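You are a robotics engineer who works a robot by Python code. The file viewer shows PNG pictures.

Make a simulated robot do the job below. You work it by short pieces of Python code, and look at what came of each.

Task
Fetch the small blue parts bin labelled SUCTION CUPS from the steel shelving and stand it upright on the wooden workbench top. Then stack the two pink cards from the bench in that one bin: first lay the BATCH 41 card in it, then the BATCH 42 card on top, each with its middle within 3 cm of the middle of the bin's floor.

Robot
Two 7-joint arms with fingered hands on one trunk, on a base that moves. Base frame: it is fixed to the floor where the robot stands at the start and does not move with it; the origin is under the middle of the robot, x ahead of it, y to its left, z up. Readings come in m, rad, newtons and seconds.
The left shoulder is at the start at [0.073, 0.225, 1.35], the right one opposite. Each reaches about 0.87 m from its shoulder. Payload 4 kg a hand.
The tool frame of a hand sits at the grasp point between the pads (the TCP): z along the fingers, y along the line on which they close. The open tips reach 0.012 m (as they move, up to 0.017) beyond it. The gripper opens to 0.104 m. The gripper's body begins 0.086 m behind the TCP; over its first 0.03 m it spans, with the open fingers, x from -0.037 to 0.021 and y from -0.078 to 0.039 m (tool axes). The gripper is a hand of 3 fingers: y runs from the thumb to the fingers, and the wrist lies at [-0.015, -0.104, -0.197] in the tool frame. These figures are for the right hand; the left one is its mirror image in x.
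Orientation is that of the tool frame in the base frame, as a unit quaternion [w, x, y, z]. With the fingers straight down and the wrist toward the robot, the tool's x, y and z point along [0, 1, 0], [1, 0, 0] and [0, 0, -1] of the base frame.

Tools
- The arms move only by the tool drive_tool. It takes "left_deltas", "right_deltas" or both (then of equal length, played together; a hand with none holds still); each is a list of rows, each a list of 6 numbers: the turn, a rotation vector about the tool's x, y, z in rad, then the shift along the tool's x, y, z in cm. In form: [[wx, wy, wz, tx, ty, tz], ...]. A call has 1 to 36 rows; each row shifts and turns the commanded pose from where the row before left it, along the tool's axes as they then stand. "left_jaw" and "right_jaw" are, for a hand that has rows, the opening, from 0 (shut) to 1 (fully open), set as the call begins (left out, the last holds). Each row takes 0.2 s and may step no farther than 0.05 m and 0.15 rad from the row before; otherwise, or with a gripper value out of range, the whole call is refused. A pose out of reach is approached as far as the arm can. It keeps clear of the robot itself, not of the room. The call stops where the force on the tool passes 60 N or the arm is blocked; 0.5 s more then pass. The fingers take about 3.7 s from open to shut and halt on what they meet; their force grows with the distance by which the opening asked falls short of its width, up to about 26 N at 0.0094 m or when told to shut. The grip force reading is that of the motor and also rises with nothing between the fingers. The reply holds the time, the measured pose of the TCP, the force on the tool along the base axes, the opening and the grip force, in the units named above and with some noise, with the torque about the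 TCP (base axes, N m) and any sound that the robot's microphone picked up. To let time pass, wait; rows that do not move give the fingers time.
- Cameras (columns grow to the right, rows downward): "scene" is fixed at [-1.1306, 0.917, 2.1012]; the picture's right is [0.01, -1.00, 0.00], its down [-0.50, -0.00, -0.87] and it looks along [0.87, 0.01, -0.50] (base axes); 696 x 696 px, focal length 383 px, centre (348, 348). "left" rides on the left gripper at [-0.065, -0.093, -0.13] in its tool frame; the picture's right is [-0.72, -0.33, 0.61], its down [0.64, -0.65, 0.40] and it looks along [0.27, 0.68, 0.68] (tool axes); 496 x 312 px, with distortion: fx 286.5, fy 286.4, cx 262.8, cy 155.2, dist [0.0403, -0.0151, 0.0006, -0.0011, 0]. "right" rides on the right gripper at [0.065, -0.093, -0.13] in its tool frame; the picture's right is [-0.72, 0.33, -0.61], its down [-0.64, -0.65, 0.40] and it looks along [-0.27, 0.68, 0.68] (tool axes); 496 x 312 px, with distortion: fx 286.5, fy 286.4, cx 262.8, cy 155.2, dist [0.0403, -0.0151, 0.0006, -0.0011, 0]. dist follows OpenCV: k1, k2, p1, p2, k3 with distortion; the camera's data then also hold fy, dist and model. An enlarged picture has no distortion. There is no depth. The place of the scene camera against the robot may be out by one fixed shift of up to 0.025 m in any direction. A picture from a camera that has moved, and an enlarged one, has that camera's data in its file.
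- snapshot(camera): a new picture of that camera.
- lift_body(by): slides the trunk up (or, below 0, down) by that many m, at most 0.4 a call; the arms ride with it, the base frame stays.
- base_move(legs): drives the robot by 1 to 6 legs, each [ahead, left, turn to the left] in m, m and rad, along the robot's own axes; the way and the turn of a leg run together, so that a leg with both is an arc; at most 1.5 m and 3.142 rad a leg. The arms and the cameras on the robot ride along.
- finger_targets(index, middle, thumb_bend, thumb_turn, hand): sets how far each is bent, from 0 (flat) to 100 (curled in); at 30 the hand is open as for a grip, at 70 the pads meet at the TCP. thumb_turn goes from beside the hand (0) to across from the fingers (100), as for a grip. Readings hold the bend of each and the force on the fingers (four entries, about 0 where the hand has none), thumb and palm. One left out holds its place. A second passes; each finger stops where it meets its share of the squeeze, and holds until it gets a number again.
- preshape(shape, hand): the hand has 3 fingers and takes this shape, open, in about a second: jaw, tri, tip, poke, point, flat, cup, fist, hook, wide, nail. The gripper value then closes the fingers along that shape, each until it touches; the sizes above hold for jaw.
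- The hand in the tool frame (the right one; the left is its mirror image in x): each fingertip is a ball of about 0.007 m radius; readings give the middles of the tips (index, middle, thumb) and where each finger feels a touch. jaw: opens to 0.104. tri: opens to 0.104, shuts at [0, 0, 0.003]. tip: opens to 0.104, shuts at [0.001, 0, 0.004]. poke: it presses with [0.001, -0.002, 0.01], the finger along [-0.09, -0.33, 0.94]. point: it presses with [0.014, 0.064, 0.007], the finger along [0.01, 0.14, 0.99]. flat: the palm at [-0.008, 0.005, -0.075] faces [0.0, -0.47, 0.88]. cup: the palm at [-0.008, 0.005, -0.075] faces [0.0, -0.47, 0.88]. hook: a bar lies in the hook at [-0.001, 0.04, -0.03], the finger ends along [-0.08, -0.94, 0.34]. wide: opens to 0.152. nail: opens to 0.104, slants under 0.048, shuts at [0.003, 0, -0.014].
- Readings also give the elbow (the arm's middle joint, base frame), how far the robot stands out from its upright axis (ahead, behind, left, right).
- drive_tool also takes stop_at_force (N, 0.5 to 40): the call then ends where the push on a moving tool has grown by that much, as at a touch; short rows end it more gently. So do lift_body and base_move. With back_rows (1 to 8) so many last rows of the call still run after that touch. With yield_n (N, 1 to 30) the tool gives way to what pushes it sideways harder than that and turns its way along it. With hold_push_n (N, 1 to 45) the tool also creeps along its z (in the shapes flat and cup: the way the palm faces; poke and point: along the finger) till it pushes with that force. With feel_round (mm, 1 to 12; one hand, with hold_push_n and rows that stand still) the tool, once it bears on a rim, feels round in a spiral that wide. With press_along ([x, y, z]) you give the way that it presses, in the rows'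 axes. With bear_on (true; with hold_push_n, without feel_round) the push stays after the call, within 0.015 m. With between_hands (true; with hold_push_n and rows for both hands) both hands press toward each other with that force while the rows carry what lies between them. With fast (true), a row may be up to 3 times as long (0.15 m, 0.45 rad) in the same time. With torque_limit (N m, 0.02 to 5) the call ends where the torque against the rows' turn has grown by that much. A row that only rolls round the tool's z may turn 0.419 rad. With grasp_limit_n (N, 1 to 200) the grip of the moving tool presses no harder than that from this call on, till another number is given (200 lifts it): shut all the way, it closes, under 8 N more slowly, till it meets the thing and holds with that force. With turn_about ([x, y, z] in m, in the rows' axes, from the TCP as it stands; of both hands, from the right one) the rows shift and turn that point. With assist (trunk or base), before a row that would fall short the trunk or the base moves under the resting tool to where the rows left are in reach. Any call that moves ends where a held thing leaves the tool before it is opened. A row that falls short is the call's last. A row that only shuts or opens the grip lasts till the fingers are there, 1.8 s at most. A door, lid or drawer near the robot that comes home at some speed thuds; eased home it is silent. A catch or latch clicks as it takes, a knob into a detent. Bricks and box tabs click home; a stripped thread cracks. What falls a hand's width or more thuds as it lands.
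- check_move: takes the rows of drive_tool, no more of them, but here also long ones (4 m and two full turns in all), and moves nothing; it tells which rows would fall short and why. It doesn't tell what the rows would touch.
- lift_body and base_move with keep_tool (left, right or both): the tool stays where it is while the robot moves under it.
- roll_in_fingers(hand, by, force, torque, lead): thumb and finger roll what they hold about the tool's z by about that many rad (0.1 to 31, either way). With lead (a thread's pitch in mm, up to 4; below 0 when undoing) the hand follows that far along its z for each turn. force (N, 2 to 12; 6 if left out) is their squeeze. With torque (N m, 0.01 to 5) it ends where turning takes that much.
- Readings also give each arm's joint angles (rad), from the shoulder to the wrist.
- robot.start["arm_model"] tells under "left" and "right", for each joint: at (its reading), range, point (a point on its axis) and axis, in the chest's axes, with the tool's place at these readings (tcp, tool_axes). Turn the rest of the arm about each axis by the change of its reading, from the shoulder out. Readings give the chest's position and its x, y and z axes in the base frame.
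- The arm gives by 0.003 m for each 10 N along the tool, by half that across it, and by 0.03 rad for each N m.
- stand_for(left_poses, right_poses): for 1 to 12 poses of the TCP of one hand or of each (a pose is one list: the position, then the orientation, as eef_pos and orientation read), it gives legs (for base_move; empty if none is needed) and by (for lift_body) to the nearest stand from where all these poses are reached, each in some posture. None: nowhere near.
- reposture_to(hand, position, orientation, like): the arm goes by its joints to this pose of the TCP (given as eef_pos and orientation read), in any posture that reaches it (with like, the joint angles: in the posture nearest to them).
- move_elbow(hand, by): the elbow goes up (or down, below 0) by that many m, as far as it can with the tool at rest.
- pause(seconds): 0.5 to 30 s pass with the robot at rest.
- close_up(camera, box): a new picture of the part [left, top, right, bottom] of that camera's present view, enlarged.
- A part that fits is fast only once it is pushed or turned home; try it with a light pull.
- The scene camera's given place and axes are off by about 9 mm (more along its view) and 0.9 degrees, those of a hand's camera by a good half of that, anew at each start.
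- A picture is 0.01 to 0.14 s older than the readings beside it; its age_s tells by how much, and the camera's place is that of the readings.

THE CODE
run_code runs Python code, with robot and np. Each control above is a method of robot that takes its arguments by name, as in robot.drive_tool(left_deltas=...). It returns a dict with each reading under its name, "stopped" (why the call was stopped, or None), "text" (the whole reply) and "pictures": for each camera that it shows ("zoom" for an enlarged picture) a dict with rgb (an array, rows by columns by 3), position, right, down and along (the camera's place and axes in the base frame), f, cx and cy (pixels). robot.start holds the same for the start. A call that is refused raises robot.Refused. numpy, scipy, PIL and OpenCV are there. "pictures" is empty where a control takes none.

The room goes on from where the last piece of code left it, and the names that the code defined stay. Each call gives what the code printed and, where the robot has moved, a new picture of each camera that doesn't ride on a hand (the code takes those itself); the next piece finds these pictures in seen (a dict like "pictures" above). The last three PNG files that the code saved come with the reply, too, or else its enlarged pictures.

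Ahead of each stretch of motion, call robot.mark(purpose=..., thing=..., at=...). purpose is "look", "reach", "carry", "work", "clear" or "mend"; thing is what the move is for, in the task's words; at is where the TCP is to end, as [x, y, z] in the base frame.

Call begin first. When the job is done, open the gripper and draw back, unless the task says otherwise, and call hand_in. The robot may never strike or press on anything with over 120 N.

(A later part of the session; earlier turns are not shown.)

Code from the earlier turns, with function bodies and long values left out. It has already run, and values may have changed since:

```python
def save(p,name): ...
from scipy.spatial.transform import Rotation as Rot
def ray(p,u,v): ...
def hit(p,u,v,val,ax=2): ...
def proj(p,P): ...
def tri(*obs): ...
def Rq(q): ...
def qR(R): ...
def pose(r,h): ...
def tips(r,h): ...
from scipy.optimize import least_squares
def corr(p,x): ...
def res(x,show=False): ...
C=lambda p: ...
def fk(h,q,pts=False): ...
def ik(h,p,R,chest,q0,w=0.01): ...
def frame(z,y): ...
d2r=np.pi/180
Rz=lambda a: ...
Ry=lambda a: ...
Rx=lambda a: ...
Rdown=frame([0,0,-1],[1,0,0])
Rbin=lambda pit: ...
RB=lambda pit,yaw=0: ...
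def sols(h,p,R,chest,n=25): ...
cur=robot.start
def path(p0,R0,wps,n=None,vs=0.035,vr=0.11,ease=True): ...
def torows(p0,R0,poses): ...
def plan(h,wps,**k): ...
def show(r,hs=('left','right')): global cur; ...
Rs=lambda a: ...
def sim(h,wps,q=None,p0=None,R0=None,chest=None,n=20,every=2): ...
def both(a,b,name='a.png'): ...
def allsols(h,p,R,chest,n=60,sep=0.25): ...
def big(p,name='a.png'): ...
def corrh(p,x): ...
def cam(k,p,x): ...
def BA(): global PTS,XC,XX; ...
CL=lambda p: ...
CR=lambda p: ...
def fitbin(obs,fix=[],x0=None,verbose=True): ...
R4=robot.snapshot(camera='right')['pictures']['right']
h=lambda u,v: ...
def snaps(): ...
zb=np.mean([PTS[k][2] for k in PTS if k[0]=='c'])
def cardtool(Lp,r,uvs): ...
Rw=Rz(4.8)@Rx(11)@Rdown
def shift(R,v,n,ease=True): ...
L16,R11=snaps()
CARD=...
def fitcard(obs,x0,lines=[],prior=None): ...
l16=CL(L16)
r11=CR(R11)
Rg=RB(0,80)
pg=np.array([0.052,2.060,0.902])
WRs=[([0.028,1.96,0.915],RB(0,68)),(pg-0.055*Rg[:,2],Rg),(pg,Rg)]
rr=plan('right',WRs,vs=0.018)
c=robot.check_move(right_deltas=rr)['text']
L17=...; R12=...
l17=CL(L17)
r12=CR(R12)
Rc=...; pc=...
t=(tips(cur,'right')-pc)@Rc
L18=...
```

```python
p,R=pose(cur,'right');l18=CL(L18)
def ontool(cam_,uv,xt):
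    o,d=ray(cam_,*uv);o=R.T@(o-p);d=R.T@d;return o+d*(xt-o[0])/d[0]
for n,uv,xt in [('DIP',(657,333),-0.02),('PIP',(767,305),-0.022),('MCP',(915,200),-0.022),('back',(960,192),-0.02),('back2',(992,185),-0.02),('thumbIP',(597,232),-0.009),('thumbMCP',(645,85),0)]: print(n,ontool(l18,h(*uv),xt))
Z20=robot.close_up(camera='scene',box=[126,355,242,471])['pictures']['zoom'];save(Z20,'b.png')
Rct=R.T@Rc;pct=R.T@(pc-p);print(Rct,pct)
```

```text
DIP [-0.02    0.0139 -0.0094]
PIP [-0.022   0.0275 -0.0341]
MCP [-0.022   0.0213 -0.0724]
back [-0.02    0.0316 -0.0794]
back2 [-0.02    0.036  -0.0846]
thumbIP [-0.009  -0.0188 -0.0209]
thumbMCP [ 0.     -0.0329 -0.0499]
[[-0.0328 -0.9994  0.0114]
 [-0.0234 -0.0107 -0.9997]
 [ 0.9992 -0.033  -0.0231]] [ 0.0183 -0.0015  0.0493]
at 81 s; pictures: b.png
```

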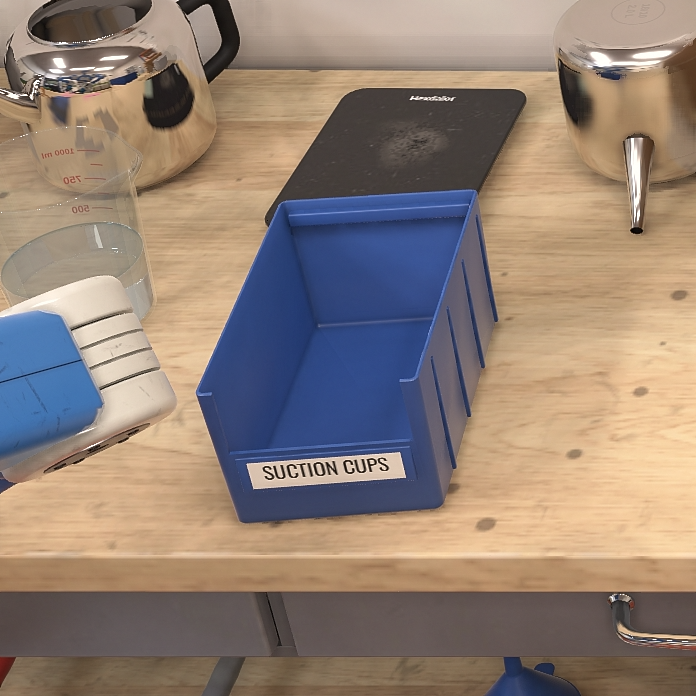

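```python
c20=C(Z20);r4=CR(R4);zb=0.902
for H in [0.125]:
    T=np.array([hit(c20,u,v,zb+H) for u,v in [(195,395),(418,379),(477,189),(280,201)]]);print(T,T.mean(0))
    d=T[2]+T[3]-T[0]-T[1];print(np.arctan2(d[1],d[0])/d2r,[np.linalg.norm(T[i]-T[i-1]).round(4) for i in range(4)])
print('bot',hit(c20,240,524,zb),hit(c20,444,508,zb),'floor BL',hit(c20,317,326,zb+.003))
print('R4 top',hit(r4,*h(283,900),zb+H),hit(r4,*h(26,1112),zb+H),'bot',hit(r4,*h(398,803),zb),'floorBL',hit(r4,*h(328,1102),zb+.003))
print('lip',hit(c20,228,452,0.112,0),hit(c20,410,440,0.131,0))
print('pillars',hit(c20,212,394,zb+H),hit(c20,399,380,zb+H))
```

```text
[[0.1106 1.6811 1.027 ]
 [0.1309 1.5334 1.027 ]
 [0.3613 1.566  1.027 ]
 [0.3413 1.7134 1.027 ]] [0.236  1.6235 1.027 ]
8.004515729060932 [np.float64(0.233), np.float64(0.1491), np.float64(0.2327), np.float64(0.1487)]
bot [0.1161 1.6788 0.902 ] [0.1354 1.5379 0.902 ] floor BL [0.3393 1.7078 0.905 ]
R4 top [0.1313 1.5341 1.027 ] [0.3596 1.5646 1.027 ] bot [0.1359 1.5388 0.902 ] floorBL [0.3426 1.7089 0.905 ]
lip [0.112  1.6702 0.9741] [0.131  1.549  0.9706]
pillars [0.1119 1.6699 1.027 ] [0.1295 1.5463 1.027 ]
at 81 s; pictures: none, as the robot has not moved
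```

```python
BC=np.array([0.2365,1.6235,0.905]);BY=8.0
def binp(u,v,w): return BC+Rz(BY)@np.array([u,v,w])
for dxy in [(0.08,-0.17),(0.10,-0.05)]:
    chs=np.array(cur['chest position'])+[dxy[0],dxy[1],0]
    p,R=pose(cur,'right');p=p+[dxy[0],dxy[1],0]
    print(dxy)
    q=sim('right',[(p+[-0.01,-0.1,0.12],RB(10,50)),(binp(-0.06,0.016,0.17),RB(30,8)),(binp(-0.022,0.016,0.072),RB(38,8)),(binp(-0.045,0.016,0.025),RB(80,8)),(binp(-0.045,0.016,0.16),RB(75,8))],p0=p,R0=R,chest=chs,n=20)
```

```text
(0.08, -0.17)
0 [0.13 1.88 0.92] [ 1.15  0.39 -1.86  1.38 -0.37 -0.03 -1.49] e 0.0 elbow [-0.    1.46  1.23]
2 [0.12 1.83 0.98] [ 1.42  0.54 -2.    1.82 -0.02 -0.44 -1.45] e 0.0 elbow [0.02 1.43 1.32]
4 [0.12 1.77 1.03] [ 1.54  0.66 -1.99  2.07  0.3  -0.73 -1.45] e 0.0 elbow [0.02 1.41 1.38]
6 [0.14 1.69 1.06] [ 1.61  0.83 -1.95  2.17  0.63 -0.83 -1.49] e 0.0 elbow [0.   1.37 1.41]
8 [0.17 1.64 1.07] [ 1.64  0.91 -1.88  2.11  0.98 -0.93 -1.57] e 0.0 elbow [-0.01  1.35  1.43]
10 [0.2  1.63 1.01] [ 1.5   0.76 -1.83  1.8   1.16 -0.93 -1.75] e 0.0 elbow [0.01 1.38 1.38]
12 [0.21 1.64 0.96] [ 1.37  0.65 -1.72  1.5   1.47 -1.04 -2.11] e 0.0 elbow [0.02 1.4  1.33]
14 [0.19 1.63 0.93] [ 1.29  0.51 -1.61  1.18  1.72 -1.32 -2.41] e 0.0 elbow [0.02 1.44 1.29]
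16 [0.19 1.63 0.94] [ 1.28  0.39 -1.55  0.9   1.82 -1.55 -2.57] e 0.0 elbow [0.02 1.47 1.28]
18 [0.19 1.63 1.04] [ 1.41  0.57 -1.49  1.2   1.87 -1.6  -2.41] e 0.0 elbow [0.02 1.43 1.34]
19 [0.19 1.63 1.06] [ 1.45  0.6  -1.49  1.24  1.89 -1.62 -2.39] e 0.0 elbow [0.02 1.43 1.35]
(0.1, -0.05)
0 [0.15 2.   0.92] [ 1.15  0.38 -1.86  1.38 -0.36 -0.04 -1.49] e 0.0 elbow [0.02 1.58 1.23]
2 [0.14 1.95 0.99] [ 1.43  0.53 -2.01  1.82  0.   -0.45 -1.45] e 0.0 elbow [0.04 1.56 1.33]
4 [0.14 1.88 1.03] [ 1.54  0.69 -2.    2.09  0.29 -0.73 -1.45] e 0.0 elbow [0.04 1.52 1.38]
6 [0.15 1.75 1.06] [ 1.59  1.03 -2.02  2.26  0.53 -0.75 -1.54] e 0.0 elbow [-0.01  1.43  1.42]
8 [0.17 1.65 1.07] [ 1.63  1.26 -2.01  2.25  0.87 -0.78 -1.74] e 0.0 elbow [-0.06  1.38  1.44]
10 [0.2  1.63 1.02] [ 1.51  1.13 -1.92  2.02  1.08 -0.82 -1.85] e 0.0 elbow [-0.03  1.41  1.41]
12 [0.21 1.64 0.96] [ 1.36  0.97 -1.82  1.71  1.42 -0.91 -2.19] e 0.001 elbow [-0.01  1.43  1.36]
14 [0.2  1.63 0.94] [ 1.28  0.83 -1.69  1.43  1.72 -1.22 -2.49] e 0.0 elbow [0.01 1.46 1.32]
16 [0.19 1.63 0.94] [ 1.24  0.71 -1.62  1.18  1.83 -1.48 -2.63] e 0.0 elbow [0.02 1.49 1.3 ]
18 [0.19 1.63 1.04] [ 1.37  0.89 -1.55  1.43  1.87 -1.55 -2.52] e 0.0 elbow [0.01 1.46 1.36]
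19 [0.19 1.63 1.06] [ 1.41  0.92 -1.54  1.47  1.89 -1.58 -2.5 ] e 0.0 elbow [0.01 1.45 1.37]
at 81 s; pictures: none, as the robot has not moved
```

```python
robot.mark(purpose='carry',thing='BATCH 41 card',at=[float(x) for x in binp(-0.022,0.016,0.072)])
pl,Rl=pose(cur,'left');p,R=pose(cur,'right')
ll=plan('left',[(pl+[0,0.003,0.03],Rw),(pl+[0.01,0.02,0.09],Rz(0)@Rx(5)@Rdown)],n=7)
rr=[[0]*6]*3+plan('right',[(p+[-0.003,-0.012,0.015],Rg),(p+[-0.01,-0.11,0.11],RB(8,55))],n=10)
ll+=[[0]*6]*(len(rr)-len(ll))
c=robot.check_move(left_deltas=ll,right_deltas=rr)['text'];print(c)
if 'every row' in c:
    r=show(robot.drive_tool(left_deltas=ll,right_deltas=rr))
    if r['stopped'] is None and r['right_finger forces'][4]>2:
        r=show(robot.base_move(legs=[[0.085,-0.13,0]]))
    L19,R14=snaps();both(L19,R14)
    Z21=robot.close_up(camera='scene',box=[70,330,230,490])['pictures']['zoom'];save(Z21,'b.png')
```

```text
left rows 7 max step 1.81 turn 0.038
right rows 10 max step 1.94 turn 0.063
every row is in reach
left fingertips at the last pose, as now bent (base frame): [[0.115, 2.111, 0.997], [0.116, 2.128, 0.996], [-0.05, 2.117, 0.999]]
right fingertips at the last pose, as now bent (base frame): [[0.048, 1.948, 1.004], [0.034, 1.957, 1.003], [0.043, 1.951, 1.017]]
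t 84.0 stopped None base [-0.458, 1.8839, 0.007] chest [-0.4568, 1.8896, 1.3502]
left [0.0323 2.1184 0.9838] z [-0.011  0.093 -0.996] y [ 1.     0.001 -0.011] F [-0.2, 0.4, 0.8] M [0.01, 0.0, -0.02] w 0.1513 gf 0.0 ff [0.0, 0.0, 0.0, 0.1, 0.0, 0.1] q [0.935, 1.229, -1.421, 2.173, 0.464, -1.134, 1.454] elbow [-0.2042, 2.377, 1.3096]
right [0.0424 1.9501 1.0104] z [ 0.568  0.812 -0.136] y [-0.079 -0.111 -0.991] F [0.6, -0.3, -0.9] M [0.0, 0.01, 0.01] w 0.001 gf 6.1 ff [3.4, 1.5, 0.0, 0.1, 4.9, 0.1] q [1.508, 0.67, -2.065, 2.009, 0.005, -0.579, -1.363] elbow [-0.0614, 1.5706, 1.3652]
  > right_touch: [[0.0055, 0.0008, 0.0038], [-0.0107, 0.0013, 0.0024], [0.0, -0.0005, 0.0028]]
  > left joints allow a turn about the tool's z of: [0.873, -1.745]
  > right joints allow a turn about the tool's z of: [5.411, -2.618]
t 86.1 stopped None base [-0.3773, 1.7606, 0.008] chest [-0.37, 1.7574, 1.3501]
left [0.1195 1.9849 0.9838] z [-0.006  0.09  -0.996] y [ 1.    -0.003 -0.006] F [-0.5, -0.6, 0.1] M [-0.03, 0.01, 0.02] w 0.1513 gf 0.0 ff [0.0, 0.0, 0.1, 0.0, 0.0, 0.1] q [0.934, 1.229, -1.419, 2.175, 0.457, -1.134, 1.459] elbow [-0.116, 2.2441, 1.3108]
right [0.1289 1.8173 1.01  ] z [ 0.569  0.812 -0.132] y [-0.079 -0.105 -0.991] F [-0.4, -0.3, -0.3] M [0.02, 0.01, -0.02] w 0.0008 gf 6.1 ff [3.7, 1.5, 0.0, 0.0, 5.1, 0.1] q [1.504, 0.67, -2.065, 2.011, 0.003, -0.579, -1.363] elbow [0.0262, 1.4447, 1.3629]
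  > right_touch: [[0.0066, 0.0012, 0.0043], [-0.0113, 0.0008, 0.0026], [0.0008, -0.0007, 0.0025]]
at 86 s; pictures: scene, a.png, b.png
```

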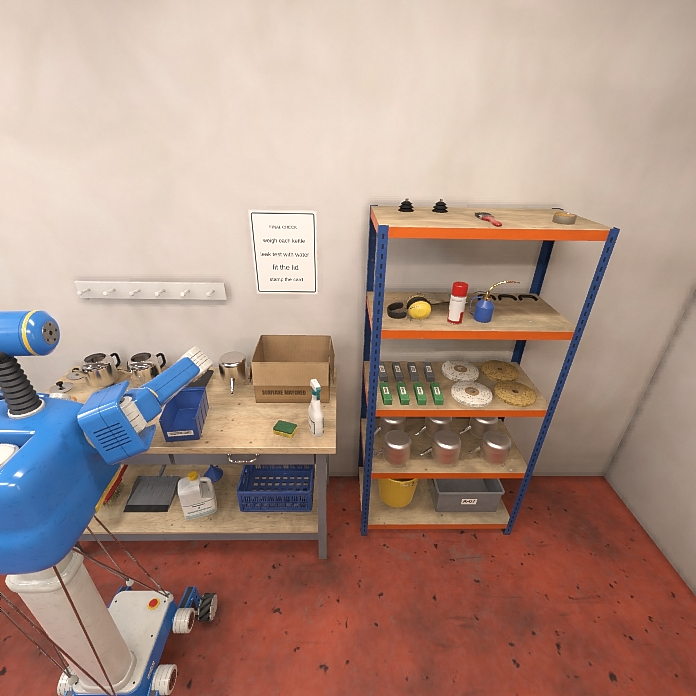

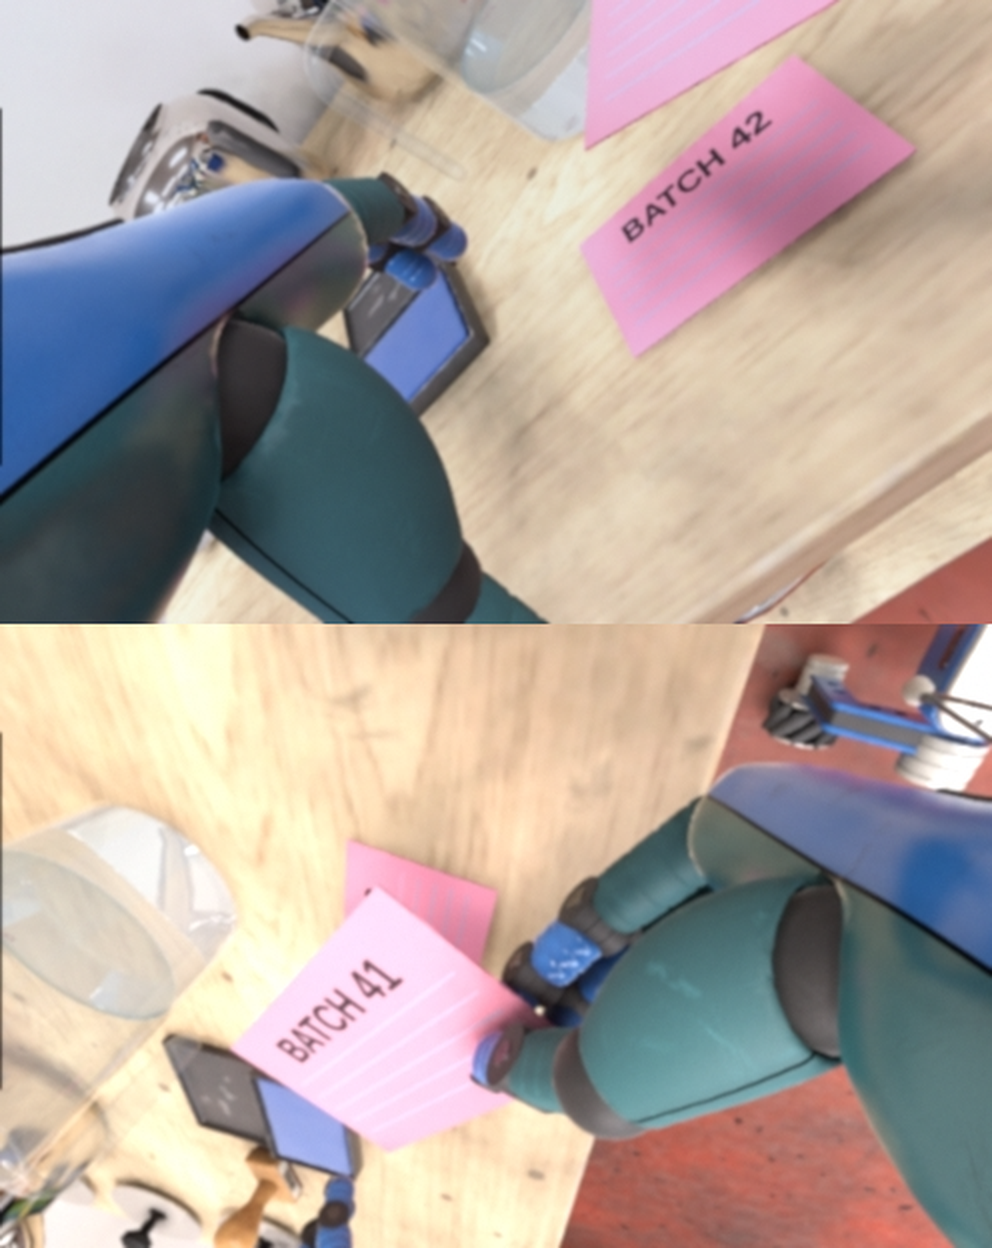

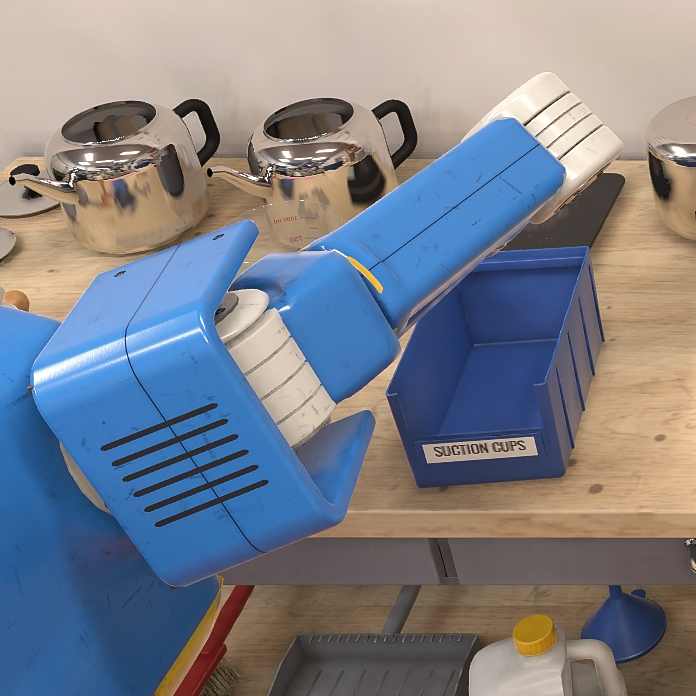

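```python
r14=CR(R14);l19=CL(L19);p,R=pose(cur,'right')
print('c42',[hit(l19,*h(*uv),zb) for uv in [(796,56),(916,150),(580,248),(637,358)]],hit(r14,*h(349,840),zb),hit(r14,*h(496,891),zb))
Rc,pc=fitcard([(r14,h(375,886),'BR'),(r14,h(230,1049),'BL'),(r14,h(388,1151),'FL'),(l19,h(584,151),'FL')],np.r_[1,0.1,0,p+R@pct],lines=[(r14,h(535,1018),'FR','BR'),(l19,h(838,0),'FR','FL')],prior=lambda x,Rr:[(p+R@[0,0.0003,0.003]-x[3:])@Rr[:,2]/0.0003])
Rct=R.T@Rc;pct=R.T@(pc-p);print(Rct,pct)
def corners(p,R): return {n:Rz(-BY)@(p+R@(Rct@CARD[n]+pct)-BC) for n in CARD}
Rin=RB(40,7);pin=binp(-0.018,0.018,0.085)
print(corners(pin,Rin))
WRs=[([0.133,1.795,1.085],RB(12,43)),(binp(-0.055,0.03,0.195),RB(22,10)),(binp(-0.035,0.018,0.15),RB(33,7)),(pin,Rin)]
pp=path(p,R,WRs,vs=0.022)
for a,b in pp: print(np.round(Rz(-BY)@(a-BC),3),'knuckle',np.round(Rz(-BY)@(a+b@[0.024,0.039,-0.085]-BC),3),np.round(Rz(-BY)@(a+b@[-0.028,0.039,-0.085]-BC),3),'FL',np.round(corners(a,b)['FL'],3))
rr=plan('right',WRs,vs=0.022);c=robot.check_move(right_deltas=rr)['text'];print(c)
```

```text
c42 [array([0.2363, 1.839 , 0.902 ]), array([0.1625, 1.8473, 0.902 ]), array([0.2496, 1.9654, 0.902 ]), array([0.1749, 1.9724, 0.902 ])] [0.2383 1.8381 0.902 ] [0.1636 1.8465 0.902 ]
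ypr [56.4653  4.9736 -1.1789] ctr [0.173  1.848  1.0058] res [-0.4  0.6  1.   0.   0.2 -1.7 -2.  -0.2 -2.  -0.  -0.5]
  BR [0.1697 1.7744 1.0121]
  FR [0.1063 1.8162 1.0105]
  BL [0.2396 1.8798 1.0011]
  FL [0.1762 1.9217 0.9995]
[[-0.0262 -0.9993 -0.0272]
 [-0.045   0.0283 -0.9986]
 [ 0.9986 -0.0249 -0.0457]] [ 0.0184 -0.0025  0.0506]
{'BR': array([-0.0276, -0.0399,  0.0932]), 'FR': array([-0.0292,  0.0361,  0.0928]), 'BL': array([ 0.0732, -0.0384,  0.0161]), 'FL': array([0.0717, 0.0376, 0.0157])}
[-0.08   0.206  0.114] knuckle [-0.125  0.125  0.087] [-0.162  0.162  0.087] FL [-0.016  0.302  0.103]
[-0.08   0.204  0.133] knuckle [-0.128  0.124  0.108] [-0.164  0.162  0.108] FL [-0.013  0.296  0.12 ]
[-0.079  0.198  0.157] knuckle [-0.133  0.121  0.133] [-0.166  0.161  0.133] FL [-0.008  0.287  0.142]
[-0.079  0.19   0.174] knuckle [-0.137  0.116  0.152] [-0.168  0.158  0.152] FL [-0.003  0.275  0.156]
[-0.078  0.181  0.181] knuckle [-0.141  0.111  0.161] [-0.17   0.154  0.161] FL [0.002 0.261 0.161]
[-0.078  0.166  0.185] knuckle [-0.146  0.1    0.167] [-0.171  0.145  0.167] FL [0.008 0.239 0.162]
[-0.076  0.145  0.188] knuckle [-0.149  0.084  0.172] [-0.171  0.131  0.172] FL [0.015 0.211 0.163]
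[-0.074  0.119  0.19 ] knuckle [-0.152  0.064  0.176] [-0.17   0.113  0.177] FL [0.021 0.178 0.163]
[-0.071  0.093  0.192] knuckle [-0.153  0.044  0.18 ] [-0.168  0.094  0.181] FL [0.027 0.145 0.162]
[-0.067  0.068  0.194] knuckle [-0.153  0.025  0.184] [-0.164  0.076  0.185] FL [0.034 0.112 0.161]
[-0.063  0.047  0.195] knuckle [-0.152  0.011  0.187] [-0.159  0.062  0.188] FL [0.041 0.083 0.16 ]
[-0.057  0.033  0.195] knuckle [-0.149  0.003  0.19 ] [-0.152  0.055  0.19 ] FL [0.048 0.061 0.158]
[-0.05   0.026  0.19 ] knuckle [-0.143 -0.     0.19 ] [-0.144  0.052  0.19 ] FL [0.054 0.049 0.146]
[-0.041  0.02   0.169] knuckle [-0.135 -0.004  0.176] [-0.135  0.048  0.176] FL [0.059 0.042 0.117]
[-0.034  0.018  0.147] knuckle [-0.127 -0.005  0.161] [-0.126  0.047  0.161] FL [0.063 0.037 0.088]
[-0.028  0.017  0.127] knuckle [-0.12  -0.005  0.145] [-0.119  0.047  0.145] FL [0.067 0.037 0.065]
[-0.023  0.017  0.108] knuckle [-0.114 -0.005  0.129] [-0.113  0.047  0.129] FL [0.07  0.037 0.042]
[-0.019  0.017  0.092] knuckle [-0.11  -0.005  0.116] [-0.109  0.047  0.116] FL [0.071 0.037 0.024]
[-0.018  0.018  0.085] knuckle [-0.109 -0.004  0.11 ] [-0.108  0.048  0.11 ] FL [0.072 0.038 0.016]
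right rows 19 max step 2.66 turn 0.081
every row is in reach
right fingertips at the last pose, as now bent (base frame): [[0.215, 1.633, 0.984], [0.212, 1.65, 0.984], [0.222, 1.639, 0.995]]
at 86 s; pictures: scene
```

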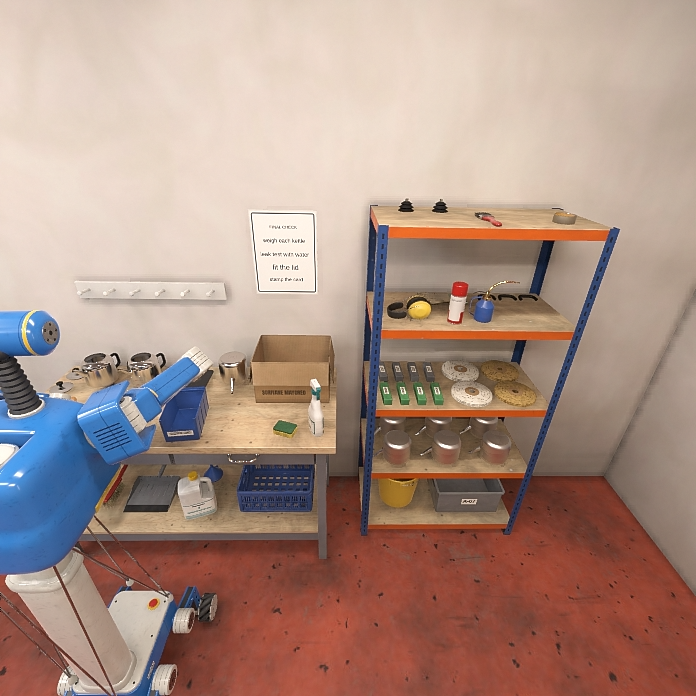

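```python
pin=binp(-0.018,0.018,0.075)
WRs=[([0.133,1.795,1.085],RB(12,43)),(binp(-0.055,0.03,0.195),RB(22,10)),(binp(-0.035,0.018,0.15),RB(33,7)),(pin,Rin)]
r=show(robot.drive_tool(right_deltas=plan('right',WRs,vs=0.02)),['right'])
print(corners(*pose(cur,'right')))
R15=robot.snapshot(camera='right')['pictures']['right'];big(R15)
Z22=robot.close_up(camera='scene',box=[126,345,242,461])['pictures']['zoom'];save(Z22,'b.png')
```

```text
right rows 21 max step 2.44 turn 0.074
t 91.3 stopped None base [-0.3773, 1.7611, 0.008] chest [-0.3708, 1.7601, 1.3511]
right [0.2171 1.6394 0.9813] z [ 0.762  0.095 -0.641] y [-0.636 -0.077 -0.768] F [-0.8, 0.1, 0.5] M [-0.01, 0.02, 0.01] w 0.0004 gf 6.0 ff [3.7, 1.5, 0.1, 0.0, 5.3, 0.1] q [1.714, 0.702, -2.187, 1.735, 1.405, -0.632, -1.791] elbow [0.022, 1.4529, 1.4304]
  > right_touch: [[0.0054, 0.0009, 0.0037], [-0.0113, 0.0012, 0.0031], [0.0003, -0.0017, 0.0034]]
  > right joints allow a turn about the tool's z of: [3.142, -2.618]
{'BR': array([-0.0266, -0.0395,  0.0844]), 'FR': array([-0.0282,  0.0365,  0.0841]), 'BL': array([ 0.0745, -0.0377,  0.0075]), 'FL': array([0.0729, 0.0383, 0.0072])}
at 91 s; pictures: scene, a.png, b.png
```

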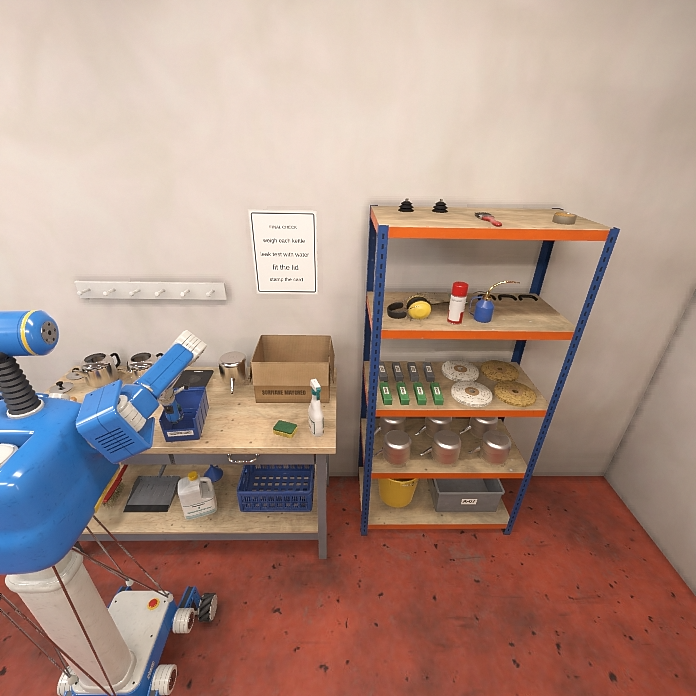

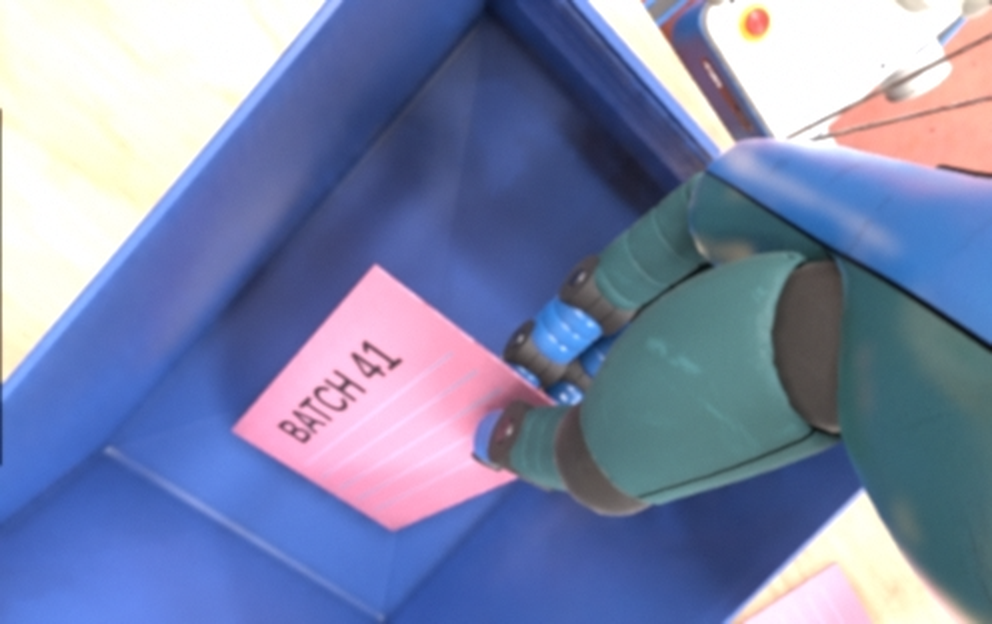

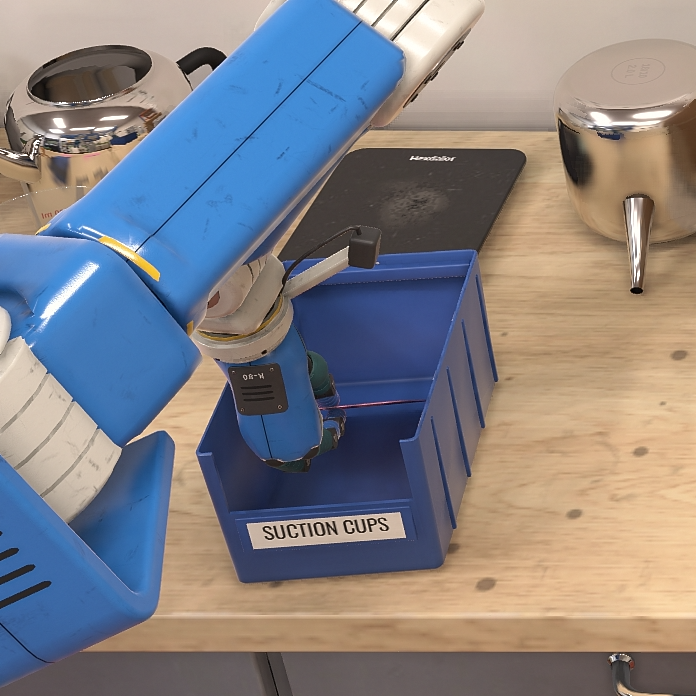

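```python
r15=CR(R15);tob=lambda P:Rz(-BY)@(np.array(P)-BC)
print([tob(hit(r15,*h(*uv),0.905)) for uv in [(484,15),(105,447),(385,622)]],'lip in',tob(hit(r15,*h(640,85),0.973)))
r=show(robot.drive_tool(right_deltas=plan('right',[(binp(-0.018,0.018,0.070),Rin)],n=2)),['right'])
p,R=pose(cur,'right')
w1=(binp(-0.013,0.018,0.063),RB(50,7))
pp=path(p,R,[w1],n=6,ease=False)+path(*w1,[(binp(-0.0226,0.018,0.040),RB(65,7)),(binp(-0.0314,0.018,0.025),RB(74,7)),(binp(-0.0435,0.018,0.0225),RB(76,7))],vs=0.006,vr=0.06)
rr=torows(p,R,pp);c=robot.check_move(right_deltas=rr)['text'];print(len(rr),c)
if 'every row' in c:
    r=show(robot.drive_tool(right_deltas=rr,right_jaw=0.35),['right']);print([tob(t) for t in tips(cur,'right')])
R16=robot.snapshot(camera='right')['pictures']['right'];big(R16)
Z23=robot.close_up(camera='scene',box=[126,345,242,461])['pictures']['zoom'];save(Z23,'b.png')
```

```text
[array([-0.1086, -0.0663,  0.    ]), array([ 0.1138, -0.0688,  0.    ]), array([0.1161, 0.072 , 0.    ])] lip in [-0.1107 -0.0171  0.068 ]
right rows 2 max step 0.32 turn 0.002
t 92.0 stopped None base [-0.3773, 1.7611, 0.008] chest [-0.3707, 1.76, 1.3511]
right [0.214  1.6391 0.9755] z [ 0.761  0.088 -0.643] y [-0.637 -0.085 -0.766] F [-0.2, -0.4, -0.1] M [0.0, 0.01, 0.0] w 0.0004 gf 5.6 ff [3.8, 1.6, 0.0, 0.0, 5.4, 0.1] q [1.703, 0.688, -2.19, 1.728, 1.389, -0.635, -1.775] elbow [0.0235, 1.4555, 1.4253]
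  > right_touch: [[0.0046, 0.0008, 0.0041], [-0.0108, 0.0012, 0.0031], [0.0, -0.0024, 0.0024]]
  > right joints allow a turn about the tool's z of: [3.142, -2.618]
18 every row is in reach
right fingertips at the last pose, as now bent (base frame): [[0.187, 1.63, 0.922], [0.184, 1.645, 0.923], [0.199, 1.636, 0.926]]
t 95.9 stopped None base [-0.3773, 1.7611, 0.008] chest [-0.3705, 1.7601, 1.3516]
right [0.1909 1.6362 0.9262] z [ 0.238  0.035 -0.971] y [-0.964 -0.115 -0.241] F [1.1, -0.4, 0.8] M [0.01, 0.0, -0.01] w 0.0353 gf 0.2 ff [0.0, 0.0, 0.0, 0.1, 0.0, 0.1] q [1.442, 0.508, -1.95, 1.093, 2.138, -1.255, -2.604] elbow [0.0342, 1.4904, 1.3306]
  > right joints allow a turn about the tool's z of: [2.618, -0.873]
[array([-0.0666,  0.0136,  0.0114]), array([-0.0656,  0.0301,  0.0111]), array([-0.0173,  0.0188,  0.0248])]
at 96 s; pictures: scene, a.png, b.png
```

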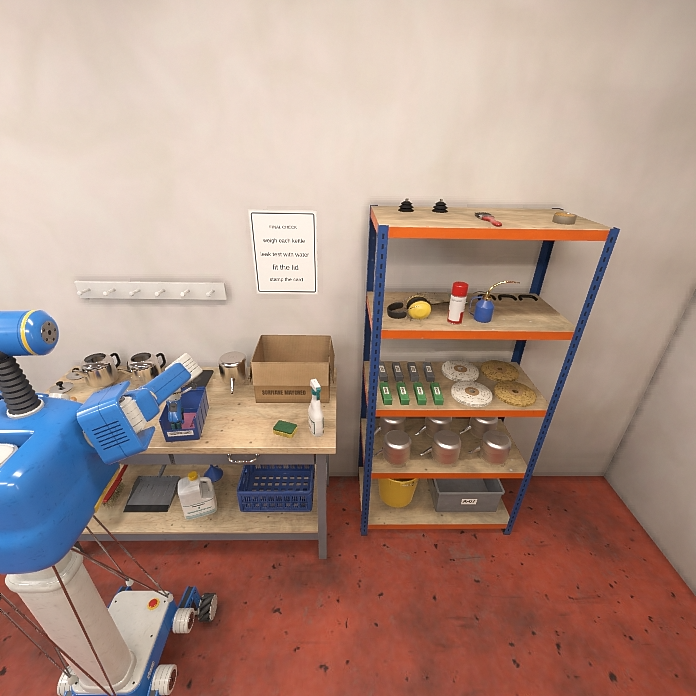

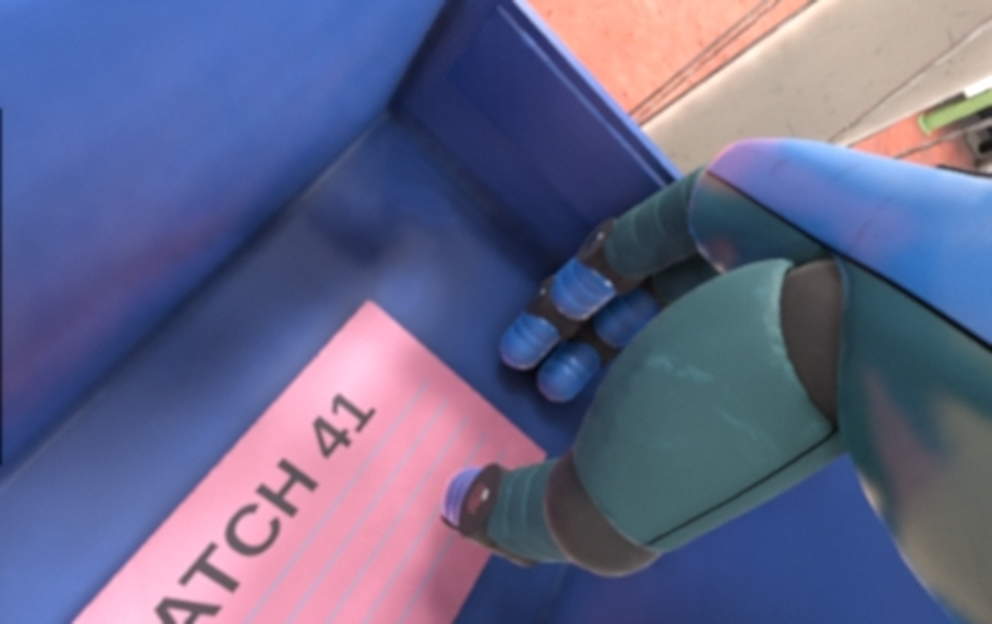

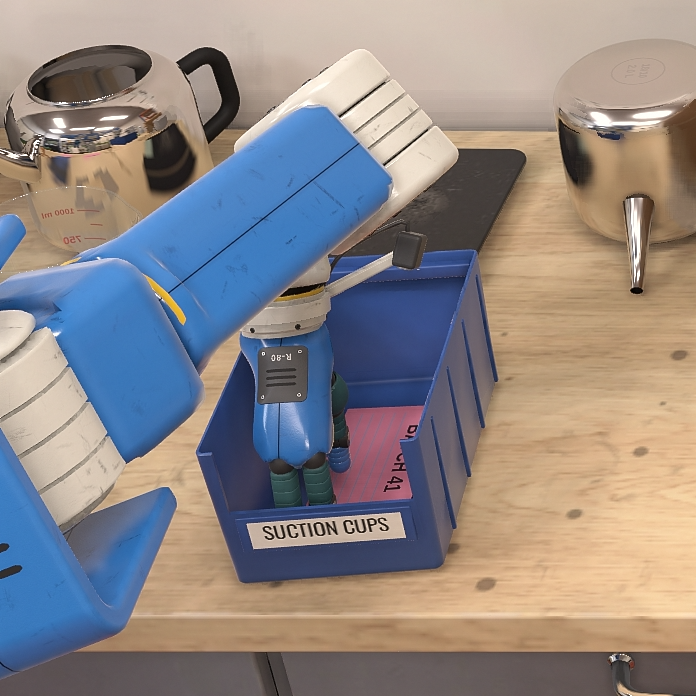

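```python
r16=CR(R16)
A,B,D=[tob(hit(r16,*h(*uv),0.9055)) for uv in [(369,298),(547,456),(72,622)]]
e=(D-A)/np.linalg.norm(D-A);c41=A+e*0.0635+np.cross([0,0,1],e)*0.038;print(A,B,'centre',c41,np.arctan2(e[1],e[0])/d2r)
if np.linalg.norm(c41[:2])<0.022:
    Rw2=Rz(-6)@Ry(1.5)@Rdown
    ft=np.array([[-0.0062,0.0833,-0.0146],[0.0106,0.0833,-0.0146]]);mid=ft.mean(0)
    Rc42=Rz(83.8);cpt=np.array([0.2065,1.905,0.902+0.007+0.005])+Rc42@[-0.008,-0.027,0]
    tgt=cpt-Rw2@mid;print(cpt,tgt)
    ll=[[0]*6]*4+plan('left',[(tgt+[-0.003,0.012,0.035],Rw2),(tgt,Rw2)],n=12)
    rr=plan('right',[(binp(-0.04,0.016,0.075),RB(72,7)),(binp(-0.05,0.016,0.155),RB(52,9)),([0.08,1.64,1.085],RB(22,20))],n=16)
    c=robot.check_move(left_deltas=ll,right_deltas=rr)['text'];print(c)
    if 'every row' in c:
        robot.mark(purpose='reach',thing='BATCH 42 card',at=[float(x) for x in tgt])
        r=show(robot.drive_tool(left_deltas=ll,right_deltas=rr));print(tips(cur,'left'))
        L20,R17=snaps();both(L20,R17)
        Z24=robot.close_up(camera='scene',box=[126,345,242,461])['pictures']['zoom'];save(Z24,'b.png')
```

```text
[-0.0501 -0.0323  0.0005] [-0.0456  0.0459  0.0005] centre [0.0153 0.0023 0.0005] -2.965243032809049
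[0.2325 1.8941 0.914 ] [0.1491 1.9007 0.9016]
left rows 12 max step 1.43 turn 0.019
right rows 16 max step 2.29 turn 0.076
every row is in reach
left fingertips at the last pose, as now bent (base frame): [[0.232, 1.886, 0.914], [0.233, 1.903, 0.914], [0.067, 1.91, 0.919]]
right fingertips at the last pose, as now bent (base frame): [[0.077, 1.632, 1.061], [0.072, 1.648, 1.061], [0.092, 1.644, 1.109]]
t 100.2 stopped None base [-0.3773, 1.7611, 0.008] chest [-0.372, 1.7585, 1.3489]
left [0.1492 1.9006 0.9035] z [-0.027  0.006 -1.   ] y [ 0.994 -0.107 -0.027] F [-0.5, -0.3, -0.6] M [0.01, -0.02, -0.03] w 0.1513 gf 0.0 ff [0.0, 0.0, 0.0, 0.0, 0.0, 0.1] q [0.888, 0.922, -1.454, 1.876, 0.384, -0.995, 1.438] elbow [-0.0733, 2.1882, 1.2408]
right [0.0796 1.6399 1.0847] z [ 0.87   0.316 -0.378] y [-0.354 -0.133 -0.926] F [1.2, -0.2, -0.4] M [-0.01, -0.05, -0.01] w 0.0353 gf 0.0 ff [0.0, 0.0, 0.0, 0.0, 0.0, 0.0] q [1.742, 1.063, -2.124, 2.506, 0.552, -0.976, -1.292] elbow [-0.031, 1.3588, 1.4594]
  > left joints allow a turn about the tool's z of: [6.283, -2.269]
  > right joints allow a turn about the tool's z of: [3.665, -1.745]
[[0.2317 1.8861 0.9155]
 [0.2329 1.9027 0.9155]
 [0.0667 1.9085 0.9204]]
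at 100 s; pictures: scene, a.png, b.png
```

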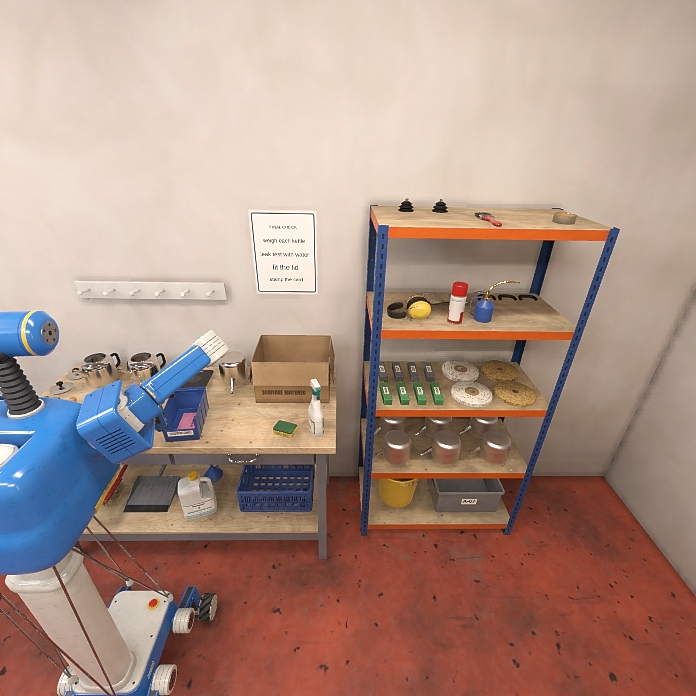

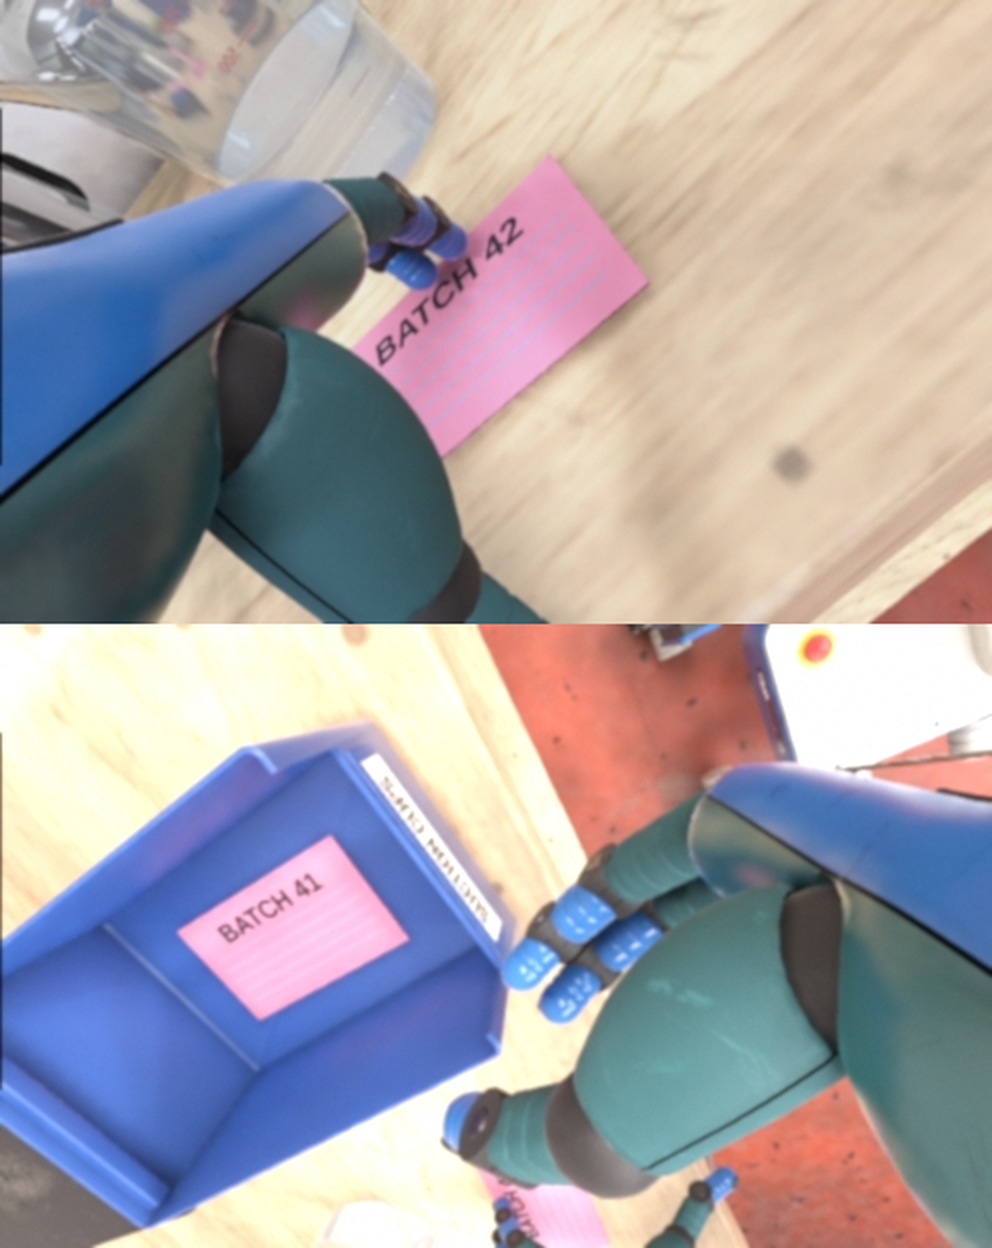

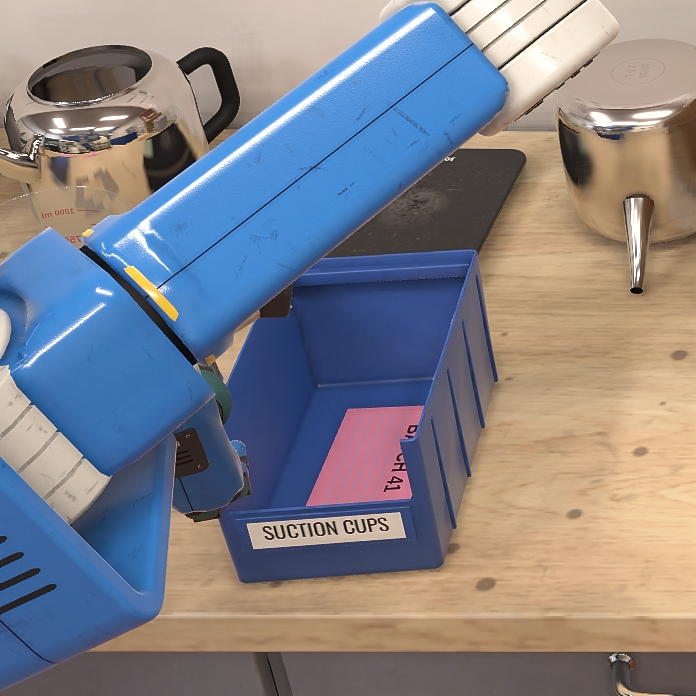

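```python
r17=CR(R17)
P41=np.array([tob(hit(r17,*h(*uv),0.9055)) for uv in [(332,834),(410,939),(260,1021),(177,931)]]);print('41',P41.mean(0),[tob(hit(r17,*h(*uv),0.905)) for uv in [(104,923),(260,1070)]])
l20=CL(L20);print('42',hit(l20,*h(551,154),zb),hit(l20,*h(650,284),zb))
dn2=Rw2.T@[0,0,-1.]
r=show(robot.drive_tool(left_deltas=[[0,0,0]+[float(x) for x in dn2*k] for k in [0.3,0.2]+[0.12]*9],stop_at_force=2.5),['left']);print(tips(cur,'left'))
robot.mark(purpose='work',thing='BATCH 42 card',at=[0.02,1.98,0.895])
if tips(cur,'left')[:2,2].min()<0.9105:
    r=show(robot.drive_tool(left_deltas=[[0]*6]*2+shift(Rw2,[-0.075,0.052,0],13),hold_push_n=2.5,press_along=[float(x) for x in dn2]),['left']);print(tips(cur,'left'))
L21,R18=snaps();both(L21,R18)
```

```text
41 [0.0152 0.0034 0.0005] [array([ 0.1148, -0.0685,  0.    ]), array([0.1151, 0.071 , 0.    ])]
42 [0.2385 1.8394 0.902 ] [0.1625 1.848  0.902 ]
t 101.6 stopped stopped in row 4 (left hand): the force on the tool changed by as much as was asked; the commanded pose now lies on the row's line, as far along as the tool got base [-0.3774, 1.7611, 0.008] chest [-0.3719, 1.7586, 1.3489]
left [0.15   1.9    0.8995] z [-0.024  0.006 -1.   ] y [ 0.994 -0.107 -0.024] F [0.9, 0.3, -0.2] M [0.01, -0.05, 0.0] w 0.1513 gf 0.0 ff [0.0, 0.6, 0.0, 0.0, 0.1, 0.0] q [0.878, 0.913, -1.452, 1.864, 0.37, -0.99, 1.442] elbow [-0.0743, 2.1883, 1.2391]
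  > left_touch: [-, [0.0072, 0.0869, -0.007], -]
  > left joints allow a turn about the tool's z of: [6.283, -2.269]
  > stopped in row 4 (left hand): the force on the tool changed by as much as was asked; the commanded pose now lies on the row's line, as far along as the tool got
[[0.2324 1.8855 0.9118]
 [0.2336 1.9021 0.9117]
 [0.0674 1.9079 0.9162]]
at 102 s; pictures: scene, a.png
```

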